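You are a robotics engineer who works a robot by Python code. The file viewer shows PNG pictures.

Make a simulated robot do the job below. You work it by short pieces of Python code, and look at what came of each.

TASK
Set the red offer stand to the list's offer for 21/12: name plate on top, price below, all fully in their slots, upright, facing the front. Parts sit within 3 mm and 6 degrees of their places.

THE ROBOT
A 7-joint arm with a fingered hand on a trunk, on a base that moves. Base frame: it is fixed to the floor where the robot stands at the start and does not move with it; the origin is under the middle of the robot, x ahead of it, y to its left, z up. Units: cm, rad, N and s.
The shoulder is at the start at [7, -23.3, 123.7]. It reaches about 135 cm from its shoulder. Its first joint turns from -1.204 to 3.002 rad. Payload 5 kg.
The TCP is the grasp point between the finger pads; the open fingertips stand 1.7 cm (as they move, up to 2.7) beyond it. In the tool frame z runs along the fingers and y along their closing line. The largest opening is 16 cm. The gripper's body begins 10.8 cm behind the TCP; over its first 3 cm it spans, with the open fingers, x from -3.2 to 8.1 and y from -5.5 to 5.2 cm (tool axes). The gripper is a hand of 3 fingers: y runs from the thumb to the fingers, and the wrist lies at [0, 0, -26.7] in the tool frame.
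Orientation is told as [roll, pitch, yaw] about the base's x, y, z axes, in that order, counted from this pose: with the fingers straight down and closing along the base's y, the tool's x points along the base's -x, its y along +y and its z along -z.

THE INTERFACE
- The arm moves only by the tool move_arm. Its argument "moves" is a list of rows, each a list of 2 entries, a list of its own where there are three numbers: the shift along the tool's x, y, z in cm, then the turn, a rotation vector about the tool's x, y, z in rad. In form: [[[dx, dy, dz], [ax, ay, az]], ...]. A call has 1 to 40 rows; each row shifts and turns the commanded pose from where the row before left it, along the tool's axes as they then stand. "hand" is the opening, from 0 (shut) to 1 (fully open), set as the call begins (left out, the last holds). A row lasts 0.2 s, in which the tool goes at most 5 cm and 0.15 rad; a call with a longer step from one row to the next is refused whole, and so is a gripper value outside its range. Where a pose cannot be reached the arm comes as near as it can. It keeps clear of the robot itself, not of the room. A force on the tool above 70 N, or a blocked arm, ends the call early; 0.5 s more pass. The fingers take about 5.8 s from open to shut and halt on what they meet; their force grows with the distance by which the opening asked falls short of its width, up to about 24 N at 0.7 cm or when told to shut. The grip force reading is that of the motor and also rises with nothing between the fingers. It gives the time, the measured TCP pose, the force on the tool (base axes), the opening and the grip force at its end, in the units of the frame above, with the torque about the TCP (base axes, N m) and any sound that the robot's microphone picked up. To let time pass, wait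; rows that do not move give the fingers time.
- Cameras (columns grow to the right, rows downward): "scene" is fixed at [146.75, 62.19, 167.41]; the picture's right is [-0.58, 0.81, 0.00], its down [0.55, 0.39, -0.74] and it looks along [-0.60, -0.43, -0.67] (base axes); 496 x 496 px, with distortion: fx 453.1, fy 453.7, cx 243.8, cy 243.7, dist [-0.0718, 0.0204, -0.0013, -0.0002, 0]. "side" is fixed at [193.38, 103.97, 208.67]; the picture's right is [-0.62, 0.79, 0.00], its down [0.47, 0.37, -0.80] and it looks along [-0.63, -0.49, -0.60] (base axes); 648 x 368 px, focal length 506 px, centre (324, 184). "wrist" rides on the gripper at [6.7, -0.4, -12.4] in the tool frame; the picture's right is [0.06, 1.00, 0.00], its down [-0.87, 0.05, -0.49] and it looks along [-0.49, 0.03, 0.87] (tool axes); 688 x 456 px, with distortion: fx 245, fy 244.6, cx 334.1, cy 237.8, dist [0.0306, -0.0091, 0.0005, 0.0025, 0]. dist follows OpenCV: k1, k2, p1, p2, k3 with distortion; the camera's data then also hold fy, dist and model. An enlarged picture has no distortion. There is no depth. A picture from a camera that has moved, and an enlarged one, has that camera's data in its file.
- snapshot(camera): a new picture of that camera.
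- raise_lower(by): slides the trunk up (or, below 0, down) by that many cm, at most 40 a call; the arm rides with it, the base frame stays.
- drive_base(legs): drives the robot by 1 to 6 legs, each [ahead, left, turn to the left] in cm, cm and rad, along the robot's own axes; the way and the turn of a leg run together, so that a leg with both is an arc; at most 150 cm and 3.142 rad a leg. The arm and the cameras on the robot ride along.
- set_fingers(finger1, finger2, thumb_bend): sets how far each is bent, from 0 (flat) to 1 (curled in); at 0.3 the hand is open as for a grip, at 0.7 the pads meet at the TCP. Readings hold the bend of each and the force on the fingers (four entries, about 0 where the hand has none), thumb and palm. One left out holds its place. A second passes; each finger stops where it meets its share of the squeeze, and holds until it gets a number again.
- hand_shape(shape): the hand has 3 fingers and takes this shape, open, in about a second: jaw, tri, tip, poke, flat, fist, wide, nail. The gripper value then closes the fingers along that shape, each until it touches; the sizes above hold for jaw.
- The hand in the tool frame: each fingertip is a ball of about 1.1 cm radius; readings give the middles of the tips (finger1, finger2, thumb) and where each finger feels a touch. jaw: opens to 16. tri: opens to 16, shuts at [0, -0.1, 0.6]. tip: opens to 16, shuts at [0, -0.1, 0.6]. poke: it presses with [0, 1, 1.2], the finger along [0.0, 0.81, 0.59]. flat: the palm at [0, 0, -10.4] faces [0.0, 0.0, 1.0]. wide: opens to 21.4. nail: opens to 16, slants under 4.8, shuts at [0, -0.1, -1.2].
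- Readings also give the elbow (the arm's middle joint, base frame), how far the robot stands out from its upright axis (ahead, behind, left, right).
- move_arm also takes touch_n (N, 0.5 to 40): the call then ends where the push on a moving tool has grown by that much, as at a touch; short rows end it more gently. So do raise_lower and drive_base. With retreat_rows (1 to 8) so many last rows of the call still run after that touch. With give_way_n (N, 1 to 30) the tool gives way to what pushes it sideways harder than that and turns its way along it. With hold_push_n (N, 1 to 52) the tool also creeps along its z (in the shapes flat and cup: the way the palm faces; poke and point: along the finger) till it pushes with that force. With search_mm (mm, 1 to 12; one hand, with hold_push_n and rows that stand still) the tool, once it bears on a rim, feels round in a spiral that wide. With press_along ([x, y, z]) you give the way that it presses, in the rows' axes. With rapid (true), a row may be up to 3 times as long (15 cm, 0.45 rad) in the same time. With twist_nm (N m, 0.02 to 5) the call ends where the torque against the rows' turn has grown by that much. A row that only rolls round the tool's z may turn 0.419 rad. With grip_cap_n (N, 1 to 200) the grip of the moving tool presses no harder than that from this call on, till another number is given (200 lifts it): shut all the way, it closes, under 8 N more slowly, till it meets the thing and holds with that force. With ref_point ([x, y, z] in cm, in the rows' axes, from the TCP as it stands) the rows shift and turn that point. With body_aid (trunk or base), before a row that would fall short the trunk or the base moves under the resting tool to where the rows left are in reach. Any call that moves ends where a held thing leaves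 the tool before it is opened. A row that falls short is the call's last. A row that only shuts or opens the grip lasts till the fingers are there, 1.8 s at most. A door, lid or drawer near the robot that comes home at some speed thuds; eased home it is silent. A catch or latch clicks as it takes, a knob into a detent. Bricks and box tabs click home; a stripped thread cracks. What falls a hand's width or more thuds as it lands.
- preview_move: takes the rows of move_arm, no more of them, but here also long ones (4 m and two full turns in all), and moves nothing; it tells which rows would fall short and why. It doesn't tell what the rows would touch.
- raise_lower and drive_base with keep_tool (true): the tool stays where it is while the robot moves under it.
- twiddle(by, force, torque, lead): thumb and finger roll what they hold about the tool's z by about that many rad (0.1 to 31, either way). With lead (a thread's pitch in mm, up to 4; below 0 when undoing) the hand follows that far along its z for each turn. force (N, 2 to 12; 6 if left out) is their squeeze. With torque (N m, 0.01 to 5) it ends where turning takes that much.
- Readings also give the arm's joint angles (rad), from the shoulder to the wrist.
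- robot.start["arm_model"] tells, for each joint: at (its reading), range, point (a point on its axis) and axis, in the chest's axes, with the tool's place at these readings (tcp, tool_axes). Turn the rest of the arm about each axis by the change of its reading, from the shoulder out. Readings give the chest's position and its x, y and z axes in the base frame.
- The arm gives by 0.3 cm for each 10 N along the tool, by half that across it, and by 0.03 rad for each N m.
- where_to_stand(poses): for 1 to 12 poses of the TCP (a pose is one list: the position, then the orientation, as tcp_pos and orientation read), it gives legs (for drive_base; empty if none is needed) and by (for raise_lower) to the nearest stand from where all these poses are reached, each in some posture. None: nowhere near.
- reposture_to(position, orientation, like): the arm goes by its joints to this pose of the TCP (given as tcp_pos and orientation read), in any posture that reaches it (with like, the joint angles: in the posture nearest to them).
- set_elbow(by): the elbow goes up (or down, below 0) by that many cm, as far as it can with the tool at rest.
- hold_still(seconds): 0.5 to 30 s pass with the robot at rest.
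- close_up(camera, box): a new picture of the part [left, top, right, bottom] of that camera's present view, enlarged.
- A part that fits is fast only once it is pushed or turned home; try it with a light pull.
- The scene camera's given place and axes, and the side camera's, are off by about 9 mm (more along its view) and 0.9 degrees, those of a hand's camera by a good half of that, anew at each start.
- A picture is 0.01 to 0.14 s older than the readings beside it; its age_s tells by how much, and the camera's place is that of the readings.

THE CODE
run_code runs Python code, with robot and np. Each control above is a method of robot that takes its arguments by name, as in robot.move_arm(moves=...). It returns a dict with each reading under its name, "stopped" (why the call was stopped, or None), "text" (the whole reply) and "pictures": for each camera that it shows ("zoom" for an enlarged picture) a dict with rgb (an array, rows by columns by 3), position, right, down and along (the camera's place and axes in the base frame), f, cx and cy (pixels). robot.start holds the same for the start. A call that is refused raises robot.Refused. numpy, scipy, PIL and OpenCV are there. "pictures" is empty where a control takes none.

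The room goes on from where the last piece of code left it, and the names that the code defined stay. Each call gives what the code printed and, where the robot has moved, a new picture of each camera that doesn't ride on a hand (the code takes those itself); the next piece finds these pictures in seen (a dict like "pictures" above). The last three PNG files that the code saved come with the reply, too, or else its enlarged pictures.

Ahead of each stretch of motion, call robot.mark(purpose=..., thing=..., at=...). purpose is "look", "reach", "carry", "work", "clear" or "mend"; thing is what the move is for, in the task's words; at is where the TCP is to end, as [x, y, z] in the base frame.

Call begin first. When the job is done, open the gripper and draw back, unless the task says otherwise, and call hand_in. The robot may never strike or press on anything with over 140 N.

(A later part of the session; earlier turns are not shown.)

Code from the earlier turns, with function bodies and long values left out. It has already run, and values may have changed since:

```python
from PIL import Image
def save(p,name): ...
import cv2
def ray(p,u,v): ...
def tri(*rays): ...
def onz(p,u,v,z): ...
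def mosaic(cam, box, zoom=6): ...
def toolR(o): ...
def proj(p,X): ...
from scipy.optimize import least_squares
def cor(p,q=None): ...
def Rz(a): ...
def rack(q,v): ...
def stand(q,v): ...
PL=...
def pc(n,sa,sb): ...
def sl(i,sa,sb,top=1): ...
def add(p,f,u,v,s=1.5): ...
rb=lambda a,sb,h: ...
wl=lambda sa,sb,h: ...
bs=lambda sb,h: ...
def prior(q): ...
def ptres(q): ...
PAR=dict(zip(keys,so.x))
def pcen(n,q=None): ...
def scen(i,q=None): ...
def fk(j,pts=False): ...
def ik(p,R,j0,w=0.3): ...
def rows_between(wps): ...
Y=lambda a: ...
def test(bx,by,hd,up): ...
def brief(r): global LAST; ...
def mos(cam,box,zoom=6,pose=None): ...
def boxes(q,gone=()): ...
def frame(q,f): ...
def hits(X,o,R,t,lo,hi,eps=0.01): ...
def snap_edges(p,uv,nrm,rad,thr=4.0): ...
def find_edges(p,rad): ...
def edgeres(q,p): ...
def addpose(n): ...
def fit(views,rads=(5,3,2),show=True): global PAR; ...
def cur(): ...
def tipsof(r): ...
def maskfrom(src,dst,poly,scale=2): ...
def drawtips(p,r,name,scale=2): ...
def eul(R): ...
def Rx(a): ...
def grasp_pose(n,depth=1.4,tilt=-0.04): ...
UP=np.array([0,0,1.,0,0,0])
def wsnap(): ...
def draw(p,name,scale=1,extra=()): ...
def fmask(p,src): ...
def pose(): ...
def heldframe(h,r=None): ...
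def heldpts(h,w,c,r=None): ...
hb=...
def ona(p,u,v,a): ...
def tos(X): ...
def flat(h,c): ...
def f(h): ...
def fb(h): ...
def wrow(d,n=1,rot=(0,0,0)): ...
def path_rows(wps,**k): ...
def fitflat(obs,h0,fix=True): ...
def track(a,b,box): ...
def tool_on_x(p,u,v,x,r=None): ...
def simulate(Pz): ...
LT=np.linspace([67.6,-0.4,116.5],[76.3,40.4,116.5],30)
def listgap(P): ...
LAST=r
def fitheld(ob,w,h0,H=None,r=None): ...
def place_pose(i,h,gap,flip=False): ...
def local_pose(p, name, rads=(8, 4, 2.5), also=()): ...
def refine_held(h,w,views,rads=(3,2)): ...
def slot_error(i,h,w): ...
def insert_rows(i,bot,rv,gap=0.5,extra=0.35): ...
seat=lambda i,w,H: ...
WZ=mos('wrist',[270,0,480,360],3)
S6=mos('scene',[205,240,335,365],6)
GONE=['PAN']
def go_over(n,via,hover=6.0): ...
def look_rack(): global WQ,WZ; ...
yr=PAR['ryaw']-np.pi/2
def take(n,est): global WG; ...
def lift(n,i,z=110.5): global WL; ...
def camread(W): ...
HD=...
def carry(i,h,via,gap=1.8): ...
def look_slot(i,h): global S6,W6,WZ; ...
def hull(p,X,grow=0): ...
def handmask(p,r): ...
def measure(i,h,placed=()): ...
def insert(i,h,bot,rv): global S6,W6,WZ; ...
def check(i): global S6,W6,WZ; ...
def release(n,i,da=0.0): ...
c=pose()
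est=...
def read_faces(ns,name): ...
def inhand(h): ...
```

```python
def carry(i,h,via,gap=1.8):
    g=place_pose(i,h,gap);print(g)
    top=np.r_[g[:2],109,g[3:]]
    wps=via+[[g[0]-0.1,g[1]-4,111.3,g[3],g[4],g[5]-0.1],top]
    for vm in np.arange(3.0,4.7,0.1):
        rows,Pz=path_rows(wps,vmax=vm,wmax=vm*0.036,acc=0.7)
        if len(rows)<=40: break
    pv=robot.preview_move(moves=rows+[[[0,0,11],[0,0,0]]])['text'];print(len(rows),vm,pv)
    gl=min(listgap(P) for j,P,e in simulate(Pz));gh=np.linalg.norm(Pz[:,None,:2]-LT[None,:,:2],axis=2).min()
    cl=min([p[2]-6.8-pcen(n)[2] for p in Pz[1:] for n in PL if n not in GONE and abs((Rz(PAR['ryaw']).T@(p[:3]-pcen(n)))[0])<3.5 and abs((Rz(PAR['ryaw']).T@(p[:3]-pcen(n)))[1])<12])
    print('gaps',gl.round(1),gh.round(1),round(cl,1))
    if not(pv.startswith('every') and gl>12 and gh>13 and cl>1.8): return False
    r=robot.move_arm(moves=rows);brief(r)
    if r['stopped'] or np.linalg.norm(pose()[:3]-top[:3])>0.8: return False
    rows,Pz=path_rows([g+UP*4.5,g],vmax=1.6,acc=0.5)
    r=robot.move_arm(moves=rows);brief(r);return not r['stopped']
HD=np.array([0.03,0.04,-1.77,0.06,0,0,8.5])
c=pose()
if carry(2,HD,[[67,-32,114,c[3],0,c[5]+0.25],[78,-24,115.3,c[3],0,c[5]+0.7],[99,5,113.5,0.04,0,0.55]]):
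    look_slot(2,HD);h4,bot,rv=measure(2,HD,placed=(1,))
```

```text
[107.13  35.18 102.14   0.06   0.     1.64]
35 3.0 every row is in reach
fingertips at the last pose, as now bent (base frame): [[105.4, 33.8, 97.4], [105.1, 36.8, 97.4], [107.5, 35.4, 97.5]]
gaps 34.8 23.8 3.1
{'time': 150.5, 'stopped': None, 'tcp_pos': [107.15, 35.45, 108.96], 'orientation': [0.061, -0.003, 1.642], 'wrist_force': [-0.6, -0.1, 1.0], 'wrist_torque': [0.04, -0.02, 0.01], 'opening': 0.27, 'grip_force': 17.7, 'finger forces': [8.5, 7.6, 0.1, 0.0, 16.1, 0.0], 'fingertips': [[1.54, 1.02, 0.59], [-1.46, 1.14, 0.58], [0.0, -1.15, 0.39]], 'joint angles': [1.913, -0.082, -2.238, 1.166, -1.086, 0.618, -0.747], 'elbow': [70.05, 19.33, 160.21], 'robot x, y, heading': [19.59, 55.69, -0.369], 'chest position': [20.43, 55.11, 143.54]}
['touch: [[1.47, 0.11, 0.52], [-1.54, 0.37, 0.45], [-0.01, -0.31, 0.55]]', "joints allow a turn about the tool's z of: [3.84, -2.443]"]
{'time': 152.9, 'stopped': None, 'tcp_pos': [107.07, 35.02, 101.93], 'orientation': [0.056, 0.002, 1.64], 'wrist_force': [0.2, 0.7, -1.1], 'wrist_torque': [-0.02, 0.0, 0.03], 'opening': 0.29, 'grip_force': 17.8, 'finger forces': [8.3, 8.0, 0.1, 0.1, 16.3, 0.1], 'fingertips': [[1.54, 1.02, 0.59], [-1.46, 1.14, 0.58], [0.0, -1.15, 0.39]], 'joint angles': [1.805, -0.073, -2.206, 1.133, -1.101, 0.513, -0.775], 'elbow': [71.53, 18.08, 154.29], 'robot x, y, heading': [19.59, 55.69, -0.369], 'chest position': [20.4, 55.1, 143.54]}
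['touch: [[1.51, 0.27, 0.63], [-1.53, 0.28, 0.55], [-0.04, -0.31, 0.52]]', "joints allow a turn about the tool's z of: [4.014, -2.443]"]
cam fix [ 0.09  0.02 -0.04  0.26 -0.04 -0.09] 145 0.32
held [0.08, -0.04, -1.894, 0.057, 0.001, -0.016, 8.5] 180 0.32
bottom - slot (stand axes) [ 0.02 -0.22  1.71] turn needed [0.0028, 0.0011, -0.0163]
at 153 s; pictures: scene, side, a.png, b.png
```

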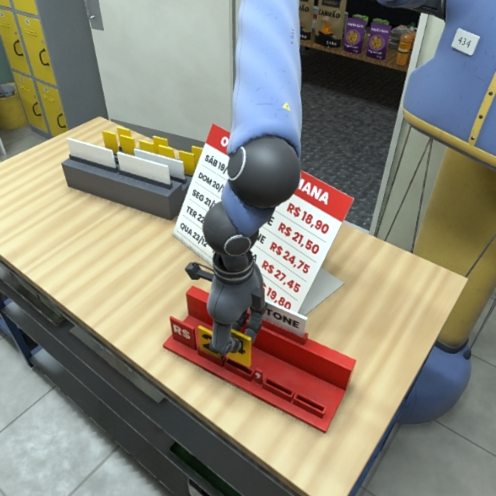

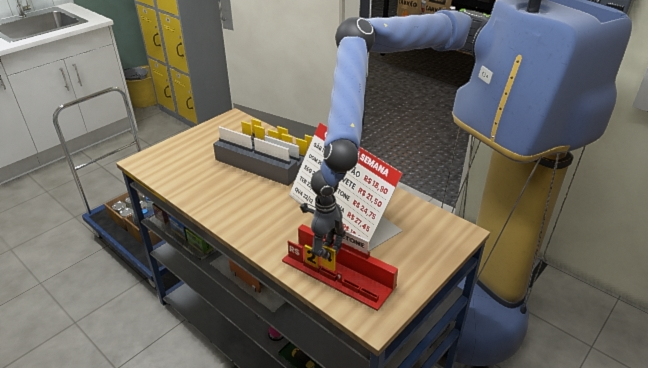

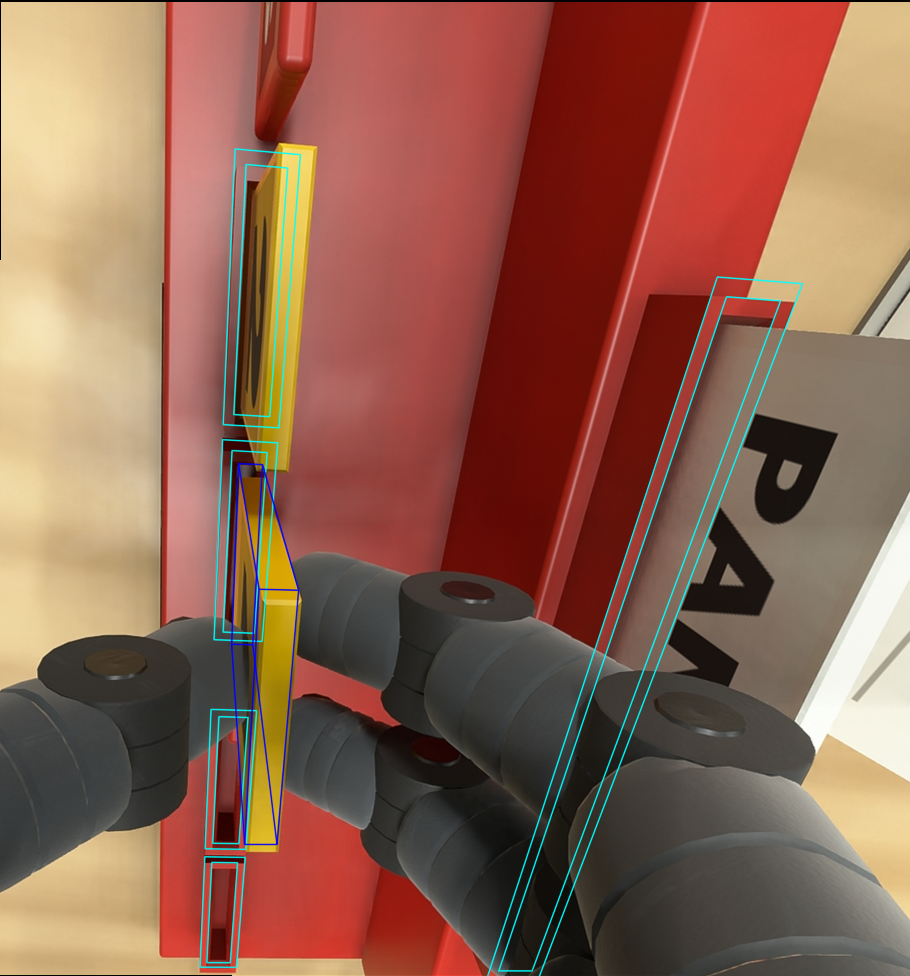

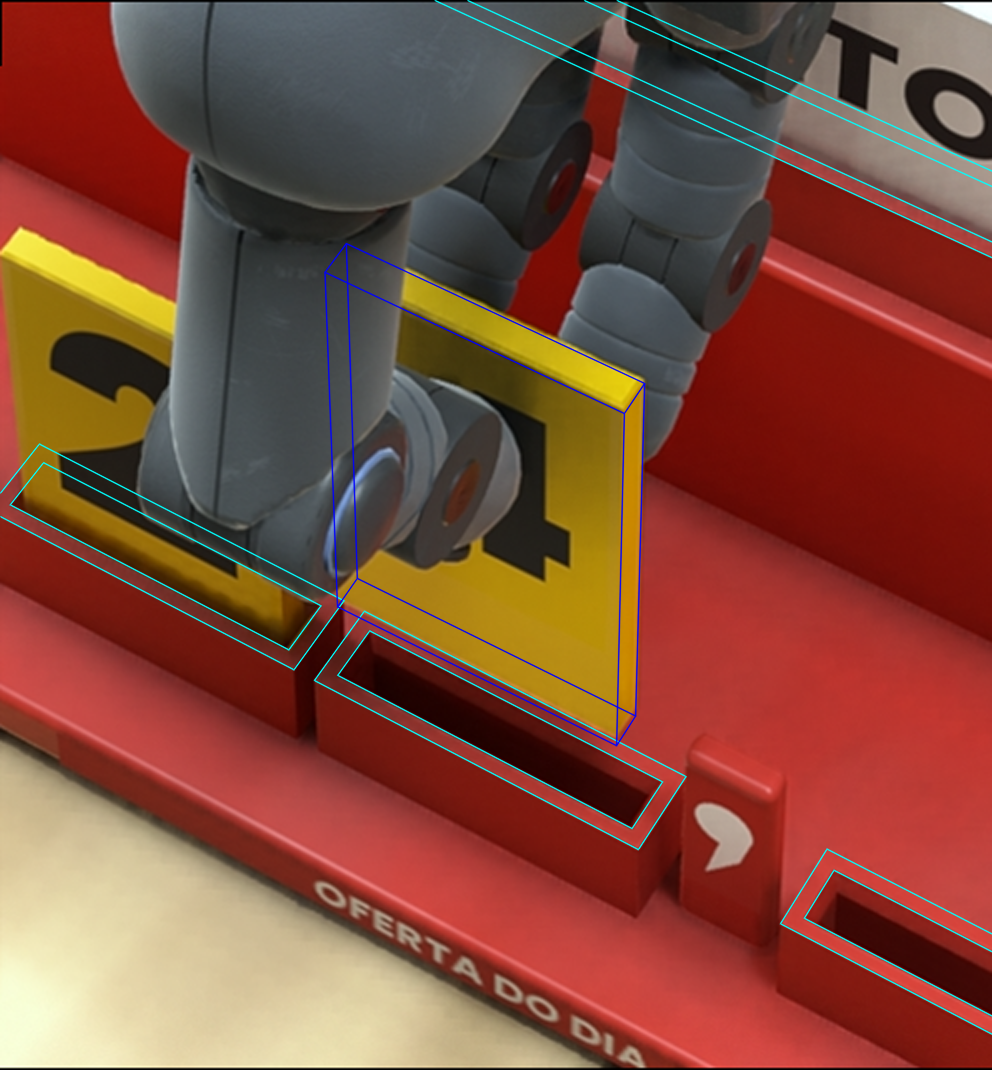

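```python
def local_pose(p,name,rads=(6,4,2.5),also=()):
    ks=[f'{name}{i}' for i in range(6)];best=None
    for a in (p,)+tuple(also): a['pose']=name
    for dx,dy in [(0,0),(0,-.2),(0,.2),(0,-.4),(0,.4),(.2,0),(-.2,0),(.2,-.3),(.2,.3),(-.2,-.3),(-.2,.3)]:
        PAR.update(zip(ks,[dx,dy,0,0,0,0]))
        for rad in rads:
            find_edges(p,rad)
            so=least_squares(lambda x:np.r_[edgeres({**PAR,**dict(zip(ks,x))},p)/1.5,x[:3]/0.2,x[3:]/0.2],[PAR[k] for k in ks],loss='soft_l1',f_scale=0.7)
            PAR.update(zip(ks,so.x))
        e=edgeres(PAR,p);sc=(np.exp(-0.5*(e/0.7)**2)*(1+2*np.abs(p['E'][:,7]))).sum()
        if best is None or sc>best[0]: best=(sc,so.x,p['E'])
    PAR.update(zip(ks,best[1]));p['E']=best[2]
    print('cam fix',best[1],len(p['E']),np.median(np.abs(edgeres(PAR,p))).round(2))
h4,bot,rv=measure(2,HD,placed=(1,))
```

```text
cam fix [ 0.09  0.03  0.43 -1.64 -0.23 -0.03] 165 0.25
held [-0.073, 0.02, -1.944, 0.063, 0.025, 0.0, 8.5] 187 0.59
bottom - slot (stand axes) [ 0.02 -0.28  1.77] turn needed [0.0272, 0.0074, -0.0004]
at 153 s; pictures: a.png, b.png
```

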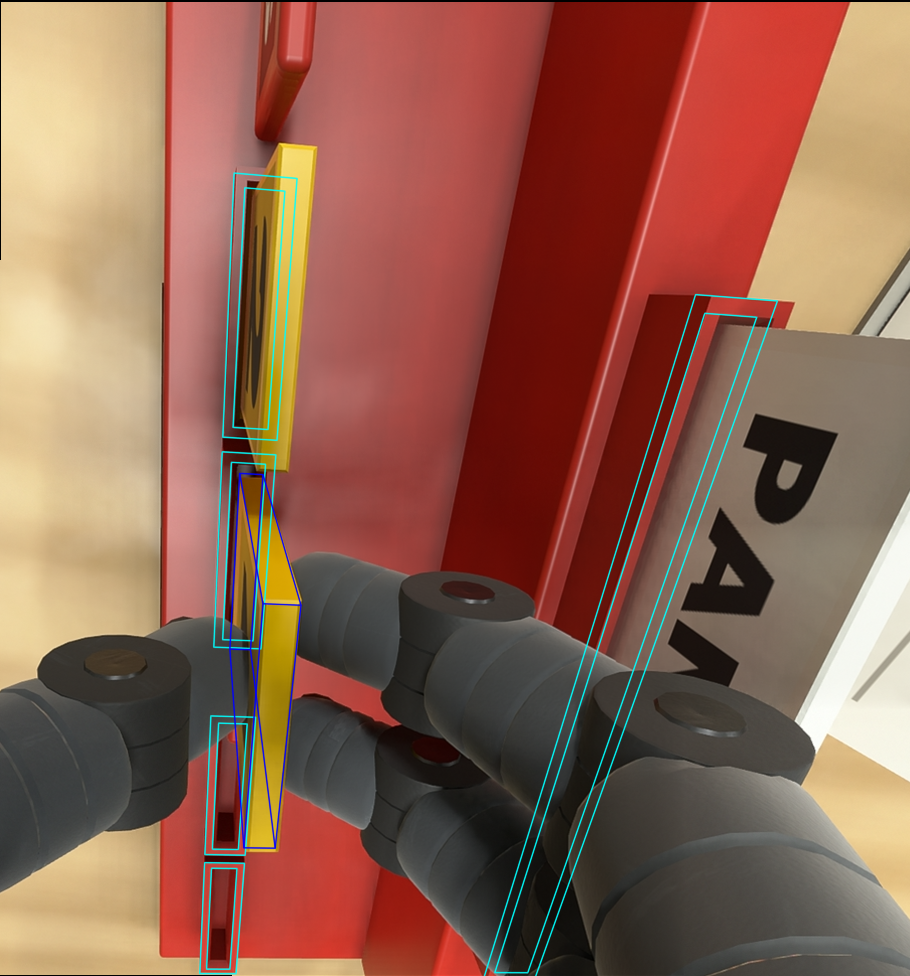

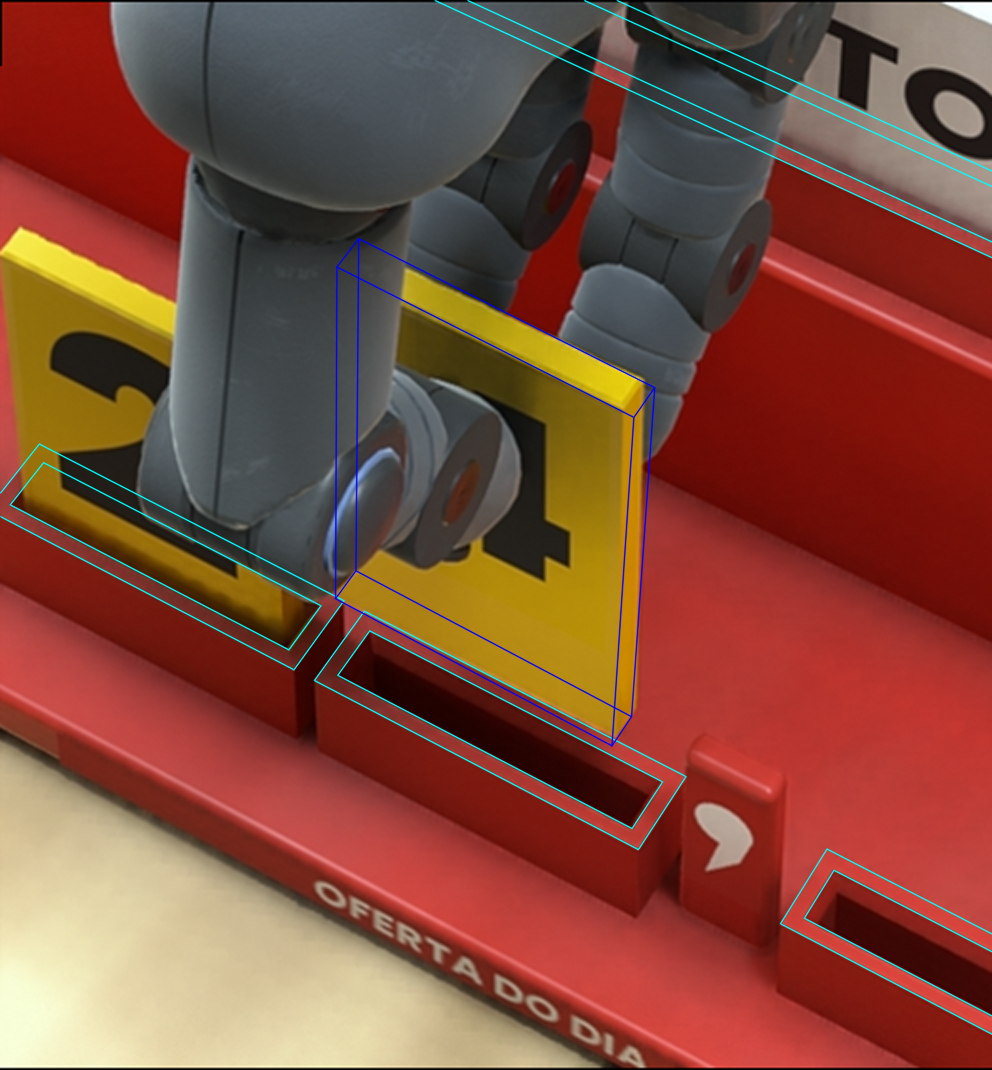

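```python
ANCH=[]
def local_pose(p,name,rads=(6,4,2.5),also=()):
    ks=[f'{name}{i}' for i in range(6)];best=None
    for a in (p,)+tuple(also): a['pose']=name
    starts=[(dx,dy,0) for dx in (0,-.2,.2) for dy in (0,-.2,.2,-.4,.4)]
    if ANCH:
        so=least_squares(lambda x:np.concatenate([proj(cor(p,{**PAR,**dict(zip(ks,np.r_[x,0,0,0]))}),X)[0]-uv for X,uv in ANCH]+[x/0.3]),[0,0,0]);starts=[so.x];rads=(3,2);print('anchor',so.x,so.fun)
    for s in starts:
        PAR.update(zip(ks,list(s)+[0,0,0]))
        for rad in rads[-2:]:
            find_edges(p,rad)
            def f(x):
                e=edgeres({**PAR,**dict(zip(ks,x))},p)/1.5
                return np.r_[np.sign(e)*np.sqrt(0.5*np.log1p(e*e/0.5)),x[:3]/0.2,x[3:]/0.1]
            so=least_squares(f,[PAR[k] for k in ks]);PAR.update(zip(ks,so.x))
        e=edgeres(PAR,p);sc=(np.exp(-0.5*(e/0.7)**2)*(1+2*np.abs(p['E'][:,7]))).sum()
        if best is None or sc>best[0]: best=(sc,so.x,p['E'])
    PAR.update(zip(ks,best[1]));p['E']=best[2];ANCH.clear()
    print('cam fix',best[1],len(p['E']),np.median(np.abs(edgeres(PAR,p))).round(2))
ANCH+=[(sl(0,1,-1)(PAR),(712,296)),(sl(0,-1,-1)(PAR),(795,302)),(sl(0,1,-1,0)(PAR),(649,294)),(stand(PAR,[PAR['ad']+.477,PAR['b1']-2.69,PAR['hb']+PAR['hs']]),(247,181))]
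h4,bot,rv=measure(2,HD,placed=(1,))
```

```text
anchor [ 0.17 -0.21  0.02] [-0.79  0.05  0.07  0.54  0.72  0.02  0.09 -0.89  0.55 -0.71  0.07]
cam fix [ 0.15 -0.18  0.01 -0.09 -0.03  0.1 ] 168 0.28
held [0.31, -0.067, -2.117, 0.068, 0.004, -0.004, 8.5] 171 0.48
bottom - slot (stand axes) [ 0.15 -0.48  1.94] turn needed [0.0056, 0.0116, -0.0037]
at 153 s; pictures: a.png, b.png
```

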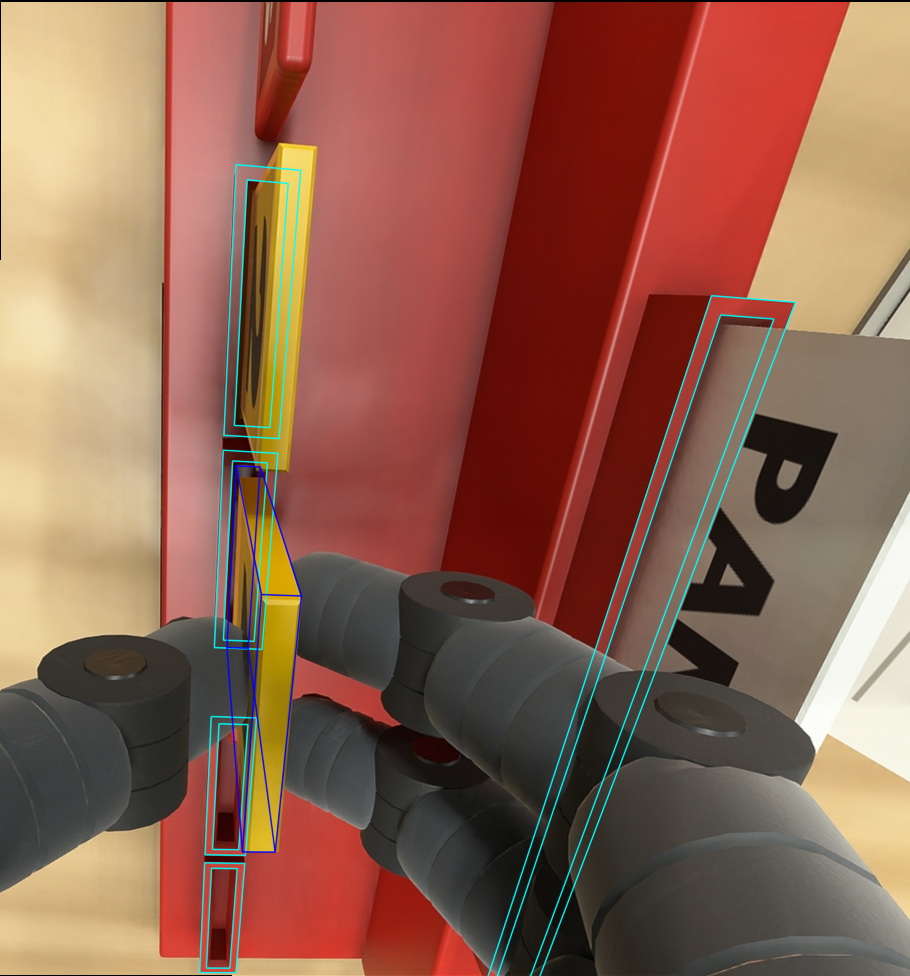

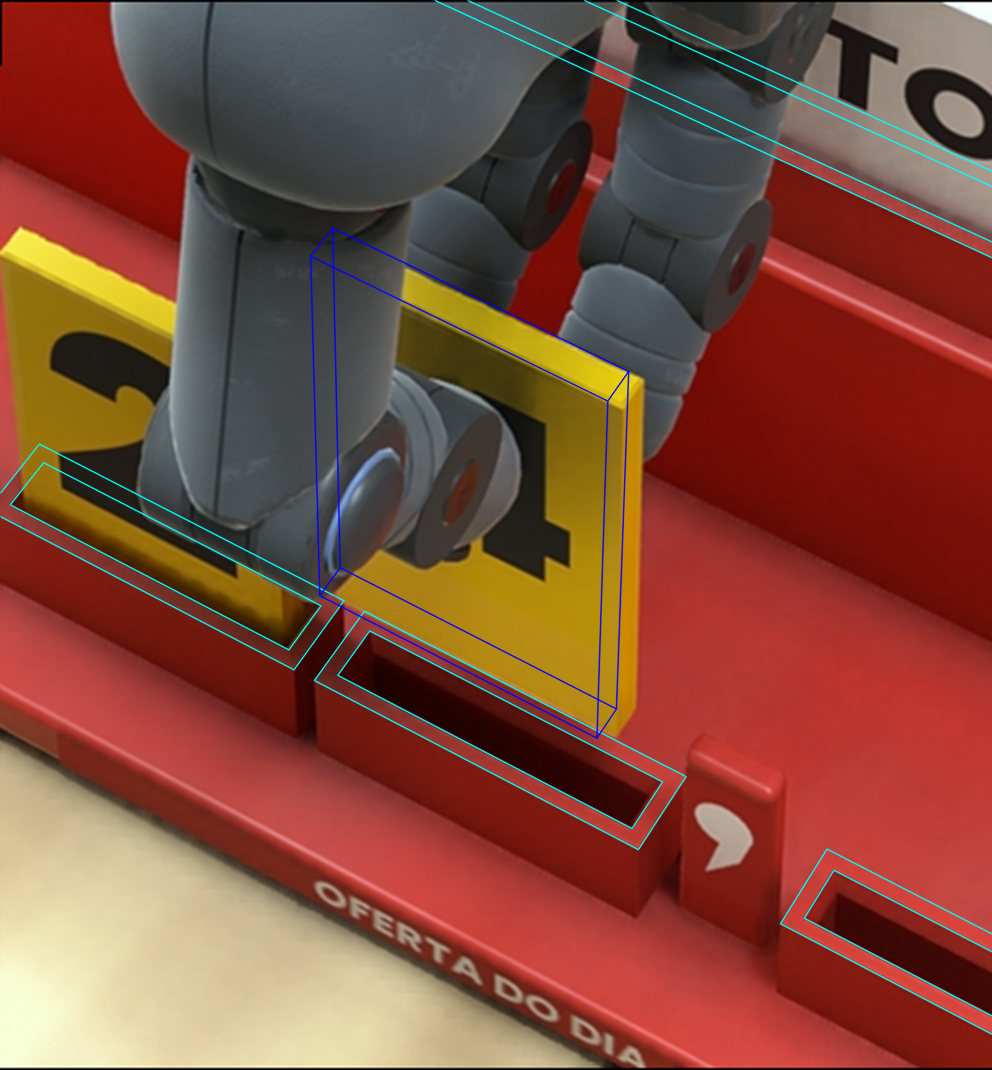

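```python
def by_corners(i,wz,s6):
    ob=[(WZ,c,u,v,1) for c,(u,v) in zip([(1,-1,0),(1,1,0),(-1,-1,0),(-1,1,0),(1,-1,.98),(1,1,.98)],wz)]+[(S6,c,(u-.5)/2,(v-.5)/2,0.7) for c,(u,v) in zip([(-1,-1,0),(-1,1,0),(-1,-1,.98),(-1,1,.98)],s6)]
    h=fitheld(ob,5,HD,8.5);S6['hmask']=handmask(S6,LAST);WZ['hmask']=[]
    h=refine_held(h,5,[S6,WZ],rads=(2,));bot,rv=slot_error(i,h,5)
    draw(WZ,'a.png',1,hb(h,5));draw(S6,'b.png',2,hb(h,5));return h,bot,rv
h4,bot,rv=by_corners(2,[(262,600),(301,602),(245,851),(278,852),(241,476),(264,477)],[(623,410),(644,381),(616,737),(636,709)])
```

```text
[0.113, -0.01, -1.882, 0.057, -0.003, -0.013, 8.5] [ 0.12  0.39  0.14 -0.41  0.8   0.9  -0.14  0.09 -0.48 -0.52  0.34 -0.5  -0.35  0.73 -0.74 -0.    0.69  0.69  0.07 -0.42 -0.08]
held [0.137, -0.014, -1.886, 0.061, -0.008, -0.012, 8.5] 201 0.21
bottom - slot (stand axes) [ 0.03 -0.2   1.71] turn needed [-0.0068, 0.0047, -0.0119]
at 153 s; pictures: a.png, b.png
```

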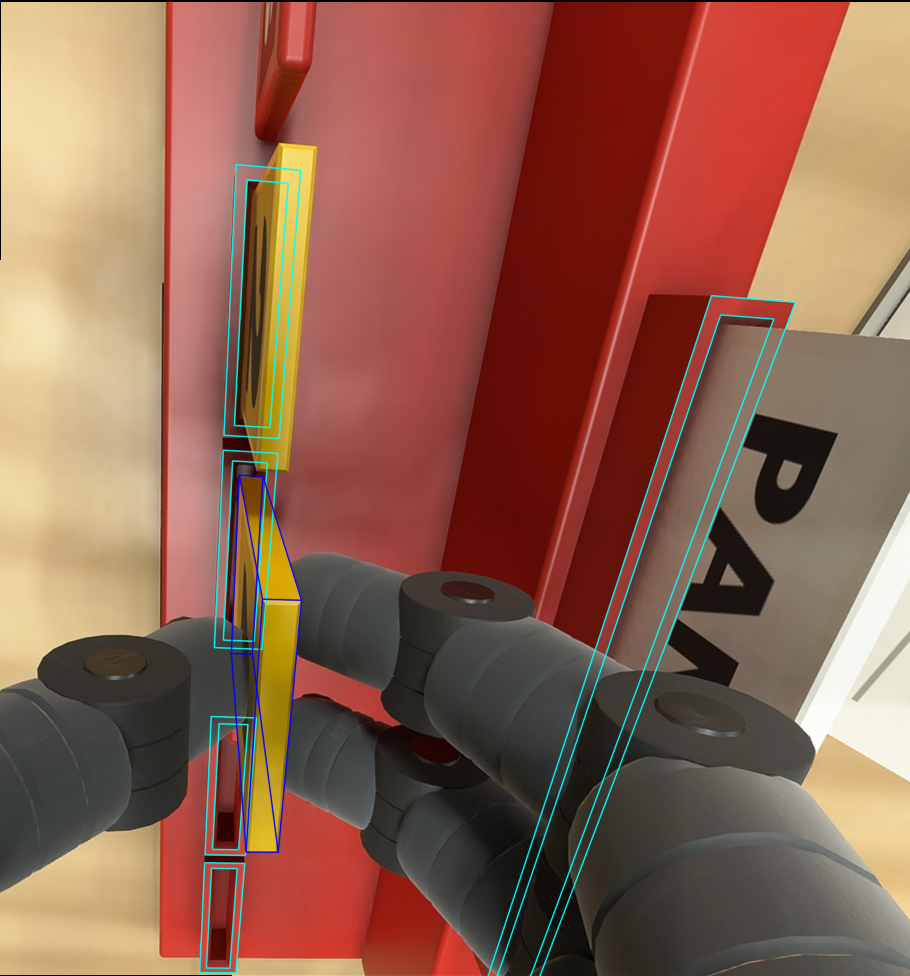

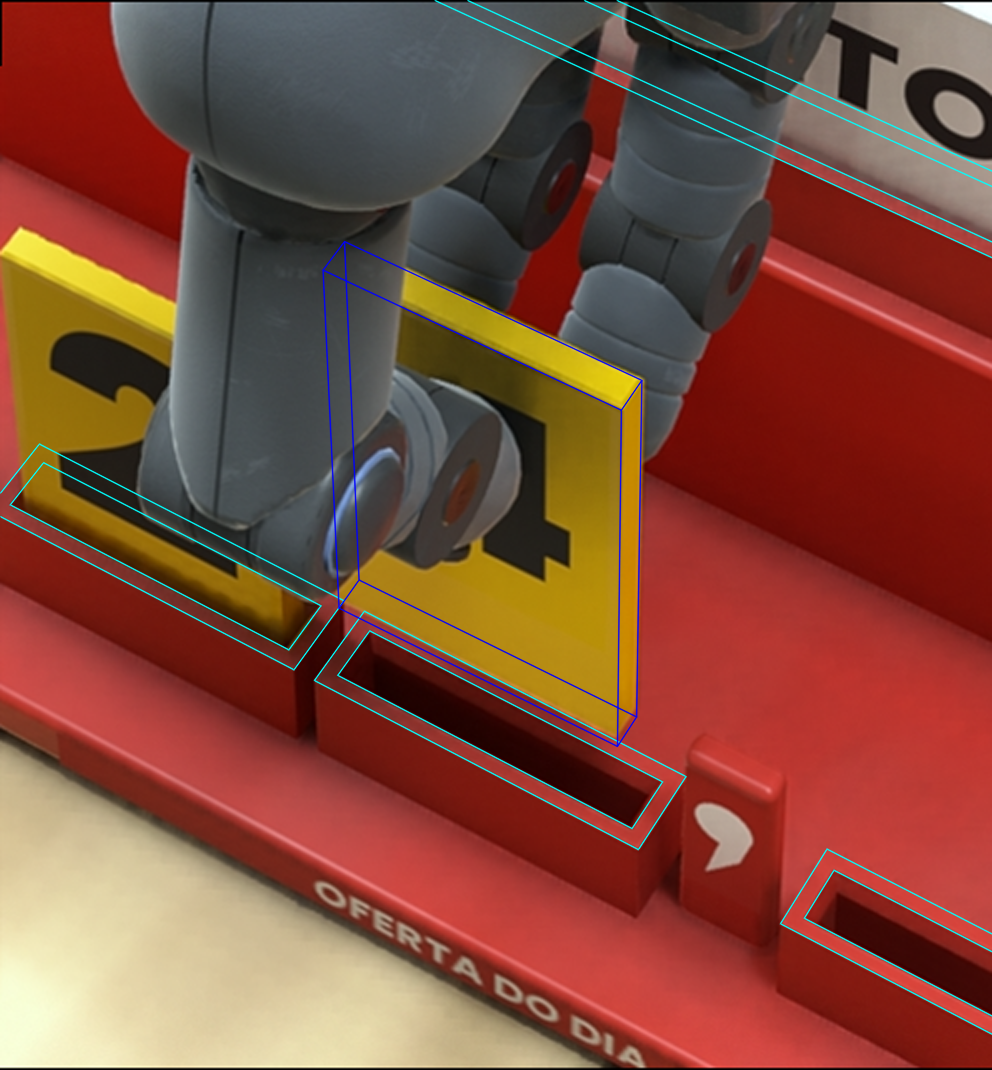

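```python
insert(2,h4,bot+Rz(PAR['syaw'])@[0.04,0,0],rv)
```

```text
expect z 98.25228977957842
{'time': 156.9, 'stopped': "stopped in row 15: the force on the tool changed by as much as was asked; the commanded pose now lies on the row's line, as far along as the tool got", 'tcp_pos': [107.08, 35.42, 98.27], 'orientation': [0.066, 0.005, 1.634], 'wrist_force': [0.6, -0.9, 1.7], 'wrist_torque': [-0.02, -0.01, 0.05], 'opening': 0.28, 'grip_force': 17.8, 'finger forces': [8.4, 8.2, 0.1, 0.1, 16.8, 0.0], 'fingertips': [[1.48, 1.05, 0.64], [-1.46, 1.14, 0.58], [0.0, -1.15, 0.39]], 'joint angles': [1.756, -0.089, -2.22, 1.1, -1.089, 0.492, -0.771], 'elbow': [72.0, 18.58, 151.64], 'robot x, y, heading': [19.59, 55.69, -0.369], 'chest position': [20.39, 55.1, 143.54]}
['touch: [[1.52, 0.25, 0.49], [-1.51, 0.29, 0.54], [0.0, -0.28, 0.43]]', "joints allow a turn about the tool's z of: [4.014, -2.443]", "stopped in row 15: the force on the tool changed by as much as was asked; the commanded pose now lies on the row's line, as far along as the tool got"]
cam fix [ 0.2  -0.1   0.02 -0.13 -0.03 -0.11] 188 0.3
at 157 s; pictures: scene, side, a.png, b.png
```

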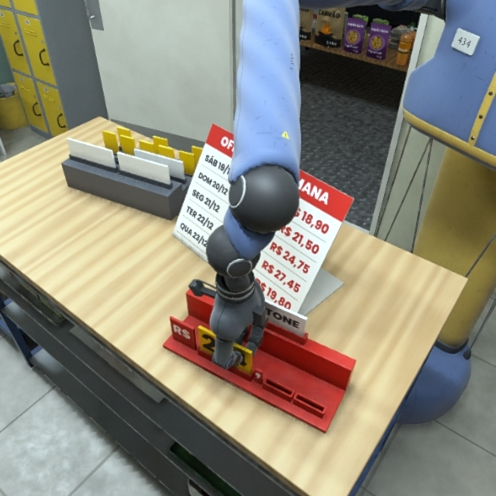

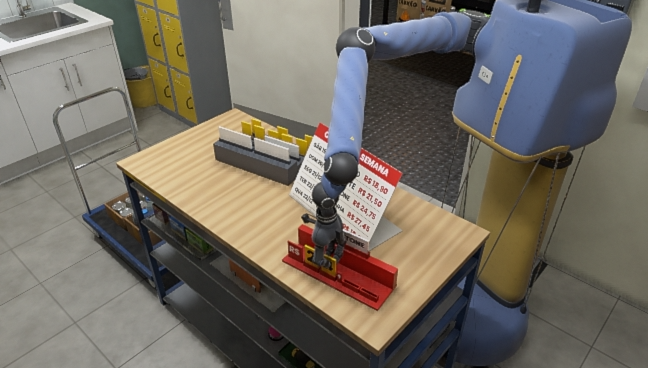

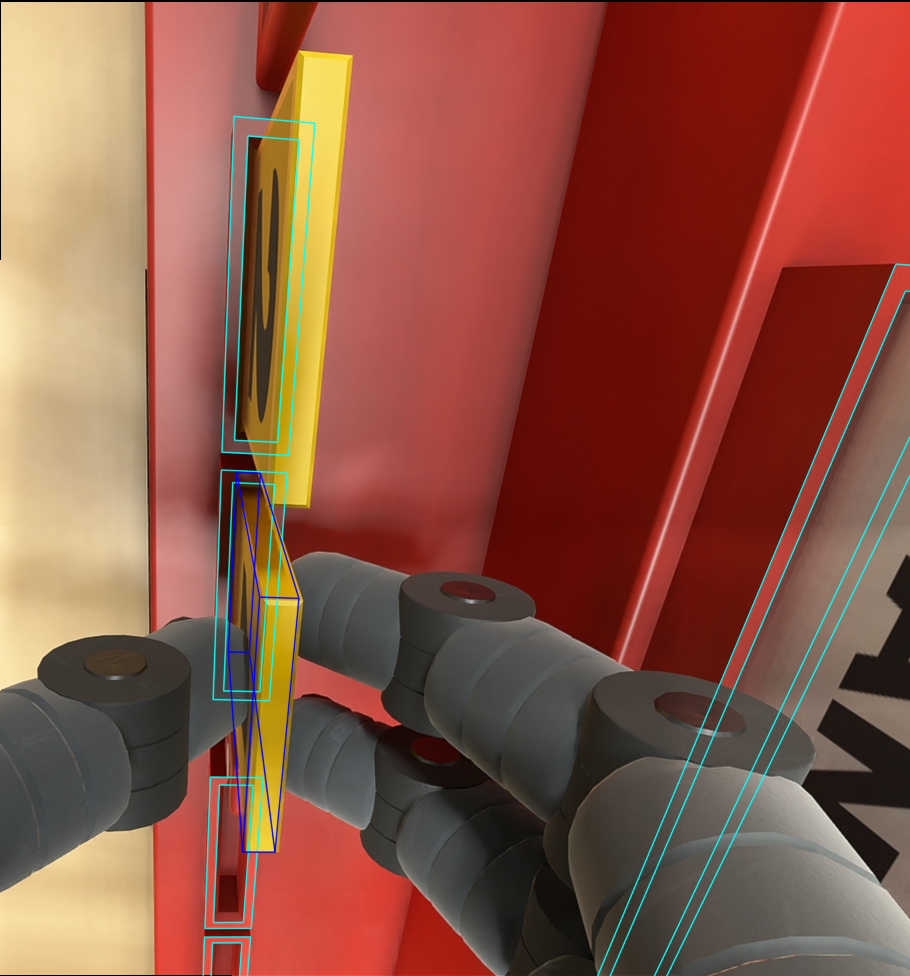

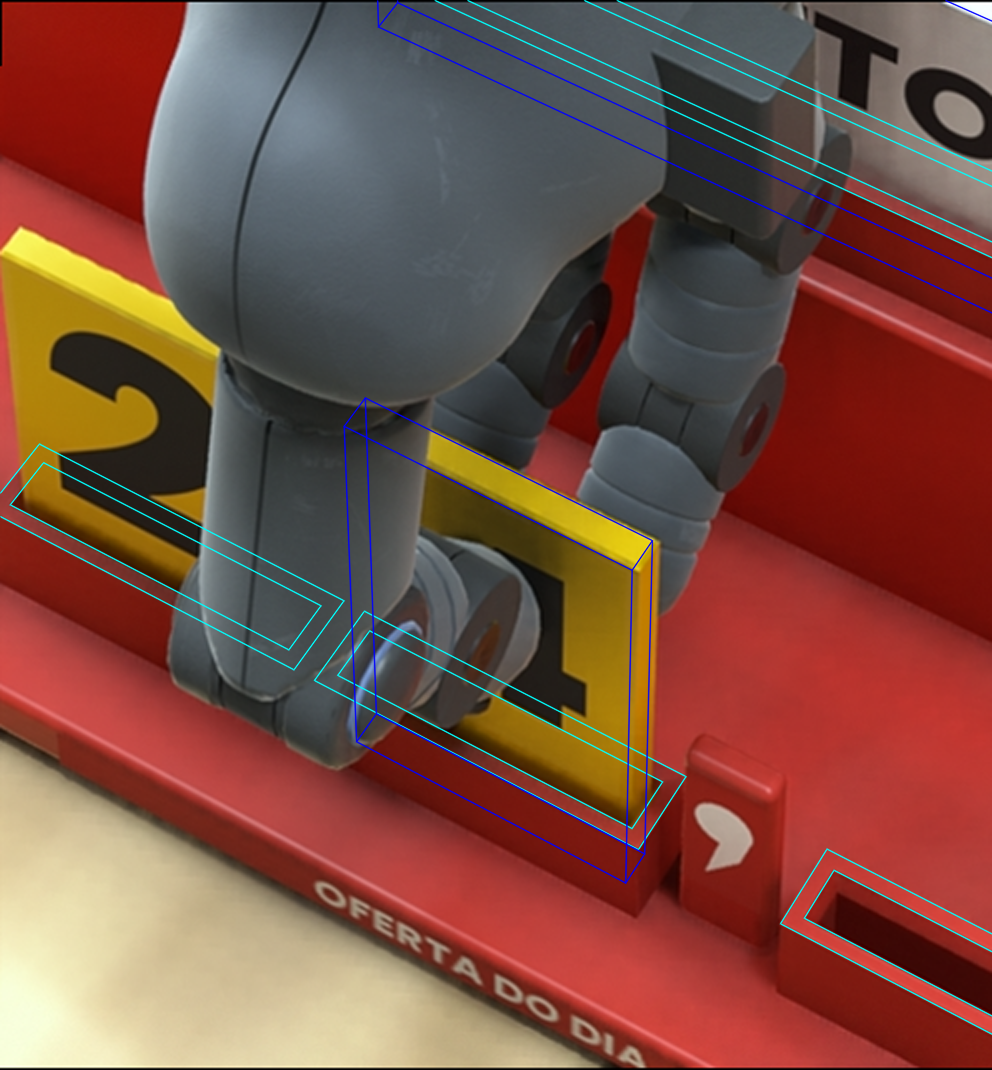

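```python
release('4',2)
```

```text
{'time': 158.2, 'stopped': None, 'tcp_pos': [107.07, 35.45, 98.23], 'orientation': [0.066, 0.004, 1.634], 'wrist_force': [1.0, -0.4, 0.0], 'wrist_torque': [-0.01, 0.03, -0.03], 'opening': 1.91, 'grip_force': 0.1, 'finger forces': [0.1, 0.1, 0.0, 0.0, 0.0, 0.1], 'fingertips': [[1.51, 2.04, 0.6], [-1.44, 1.94, 0.6], [-0.02, -2.04, 0.35]], 'joint angles': [1.756, -0.089, -2.22, 1.1, -1.087, 0.492, -0.771], 'elbow': [72.0, 18.58, 151.64], 'robot x, y, heading': [19.59, 55.69, -0.369], 'chest position': [20.4, 55.11, 143.54]}
['mean force: [-0.14, -0.52, 0.56]', "joints allow a turn about the tool's z of: [4.014, -2.443]"]
{'time': 159.8, 'stopped': None, 'tcp_pos': [106.89, 35.33, 104.34], 'orientation': [0.063, 0.005, 1.634], 'wrist_force': [-0.4, -0.7, -0.4], 'wrist_torque': [0.02, -0.02, 0.01], 'opening': 1.91, 'grip_force': 0.0, 'finger forces': [0.0, 0.0, 0.0, 0.1, 0.0, 0.0], 'fingertips': [[1.51, 2.04, 0.6], [-1.49, 2.01, 0.57], [-0.02, -2.04, 0.35]], 'joint angles': [1.829, -0.072, -2.187, 1.138, -1.134, 0.529, -0.775], 'elbow': [71.37, 18.02, 155.62], 'robot x, y, heading': [19.59, 55.69, -0.369], 'chest position': [20.38, 55.11, 143.54]}
["joints allow a turn about the tool's z of: [3.84, -2.443]"]
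cam fix [ 0.13 -0.11 -0.01 -0.03 -0.01 -0.1 ] 191 0.28
at 160 s; pictures: scene, side, a.png, b.png
```

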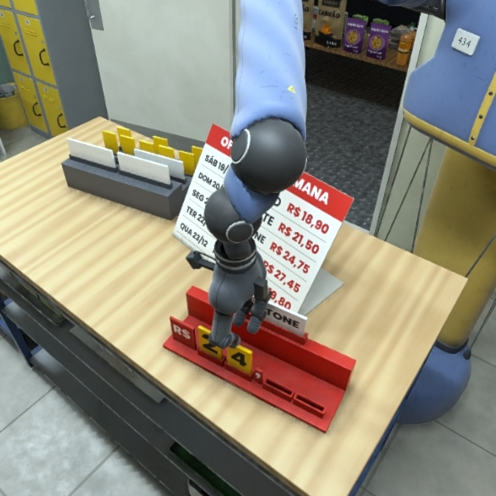

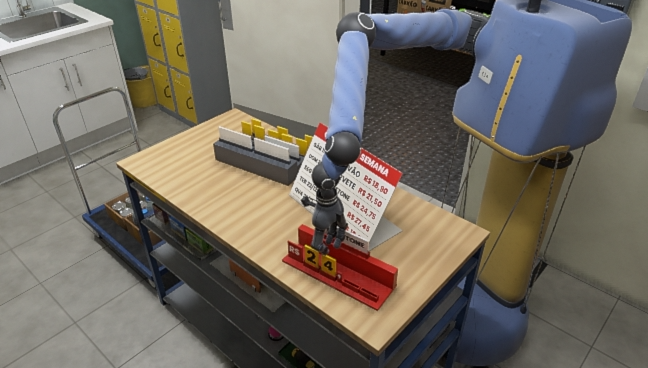

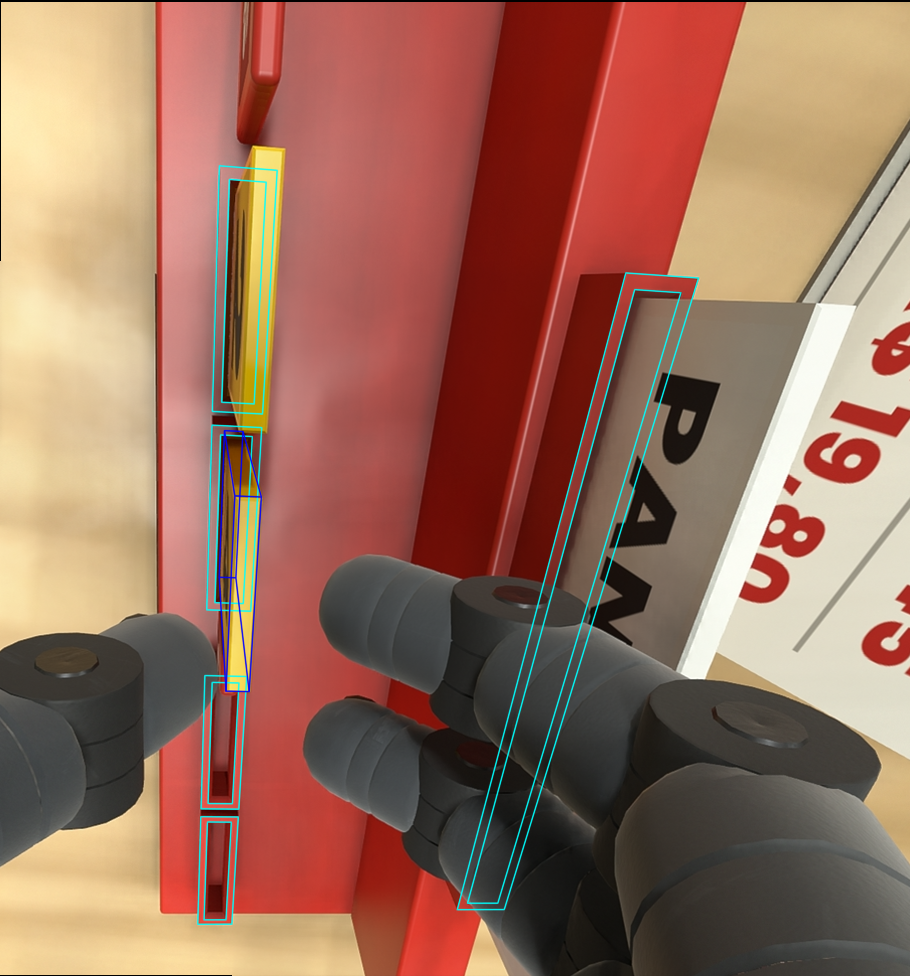

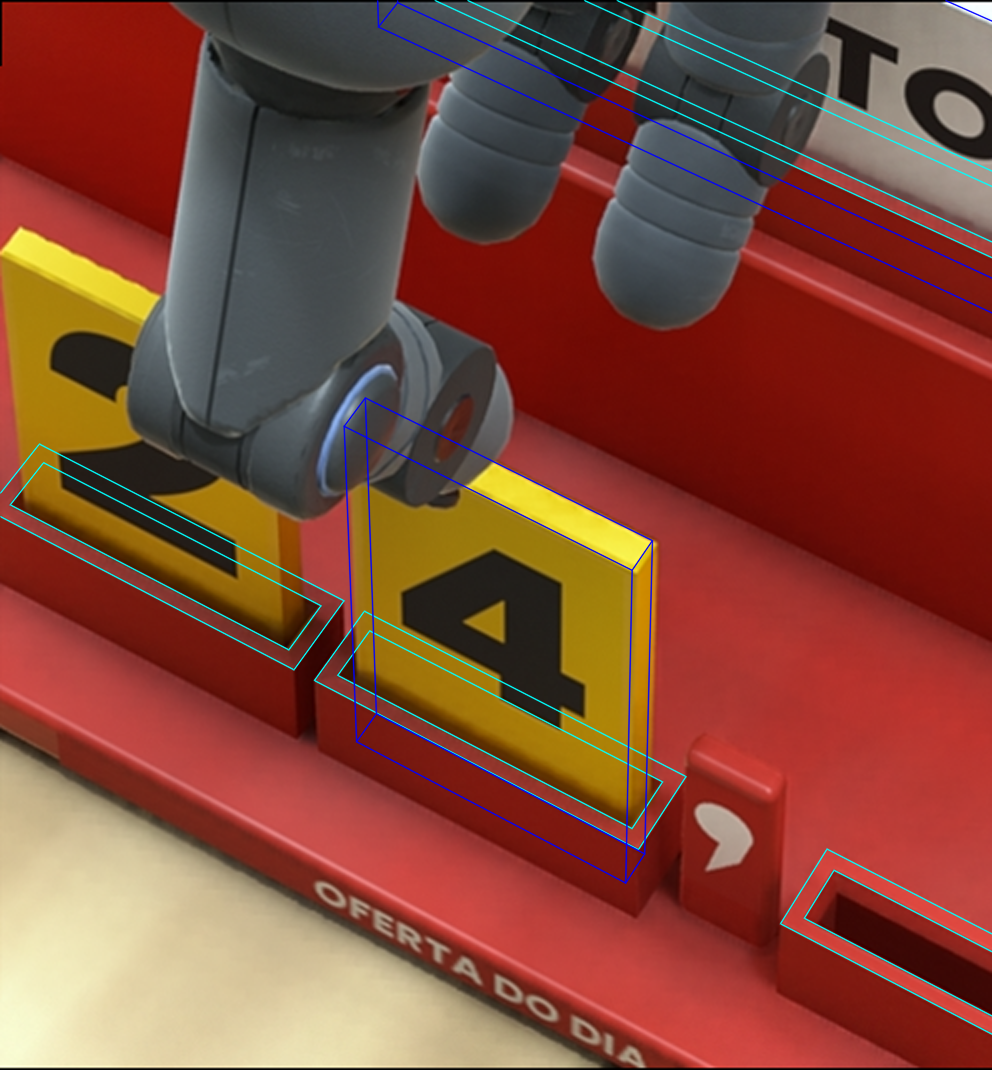

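```python
c=pose()
if go_over('7',[[c[0]-0.3,c[1]-6,109.5,0.05,0,c[5]-0.15],[97,3,112,0.04,0,0.4],[79,-15.5,112,0.03,0,-0.75],[66.5,-20.6,109.7,0.03,0,yr+0.08]]): est=look_rack()
```

```text
26 every row is in reach
fingertips at the last pose, as now bent (base frame): [[65.4, -19.0, 99.6], [65.8, -22.0, 99.6], [61.6, -21.1, 99.7]]
gap to list 26.6 18.7
{'time': 166.0, 'stopped': None, 'tcp_pos': [63.49, -20.76, 106.24], 'orientation': [0.031, 0.0, -1.433], 'wrist_force': [-0.2, 0.2, -0.6], 'wrist_torque': [-0.01, 0.01, 0.0], 'opening': 1.92, 'grip_force': 0.1, 'finger forces': [0.0, 0.0, 0.0, 0.0, 0.0, 0.0], 'fingertips': [[1.51, 2.04, 0.6], [-1.49, 2.01, 0.57], [-0.02, -2.04, 0.35]], 'joint angles': [2.005, 1.185, -2.164, 1.831, -1.319, 0.094, 1.677], 'elbow': [20.61, -23.98, 152.02], 'robot x, y, heading': [19.59, 55.69, -0.369], 'chest position': [19.8, 54.57, 143.54]}
["joints allow a turn about the tool's z of: [1.222, -4.712]"]
cam fix [-0.07  0.05 -0.04  0.02  0.04 -0.  ] 435 0.29
tcp read [ 63.49 -20.76 106.24] by camera [ 63.47 -20.68 106.21]
at 166 s; pictures: scene, side, a.png
```

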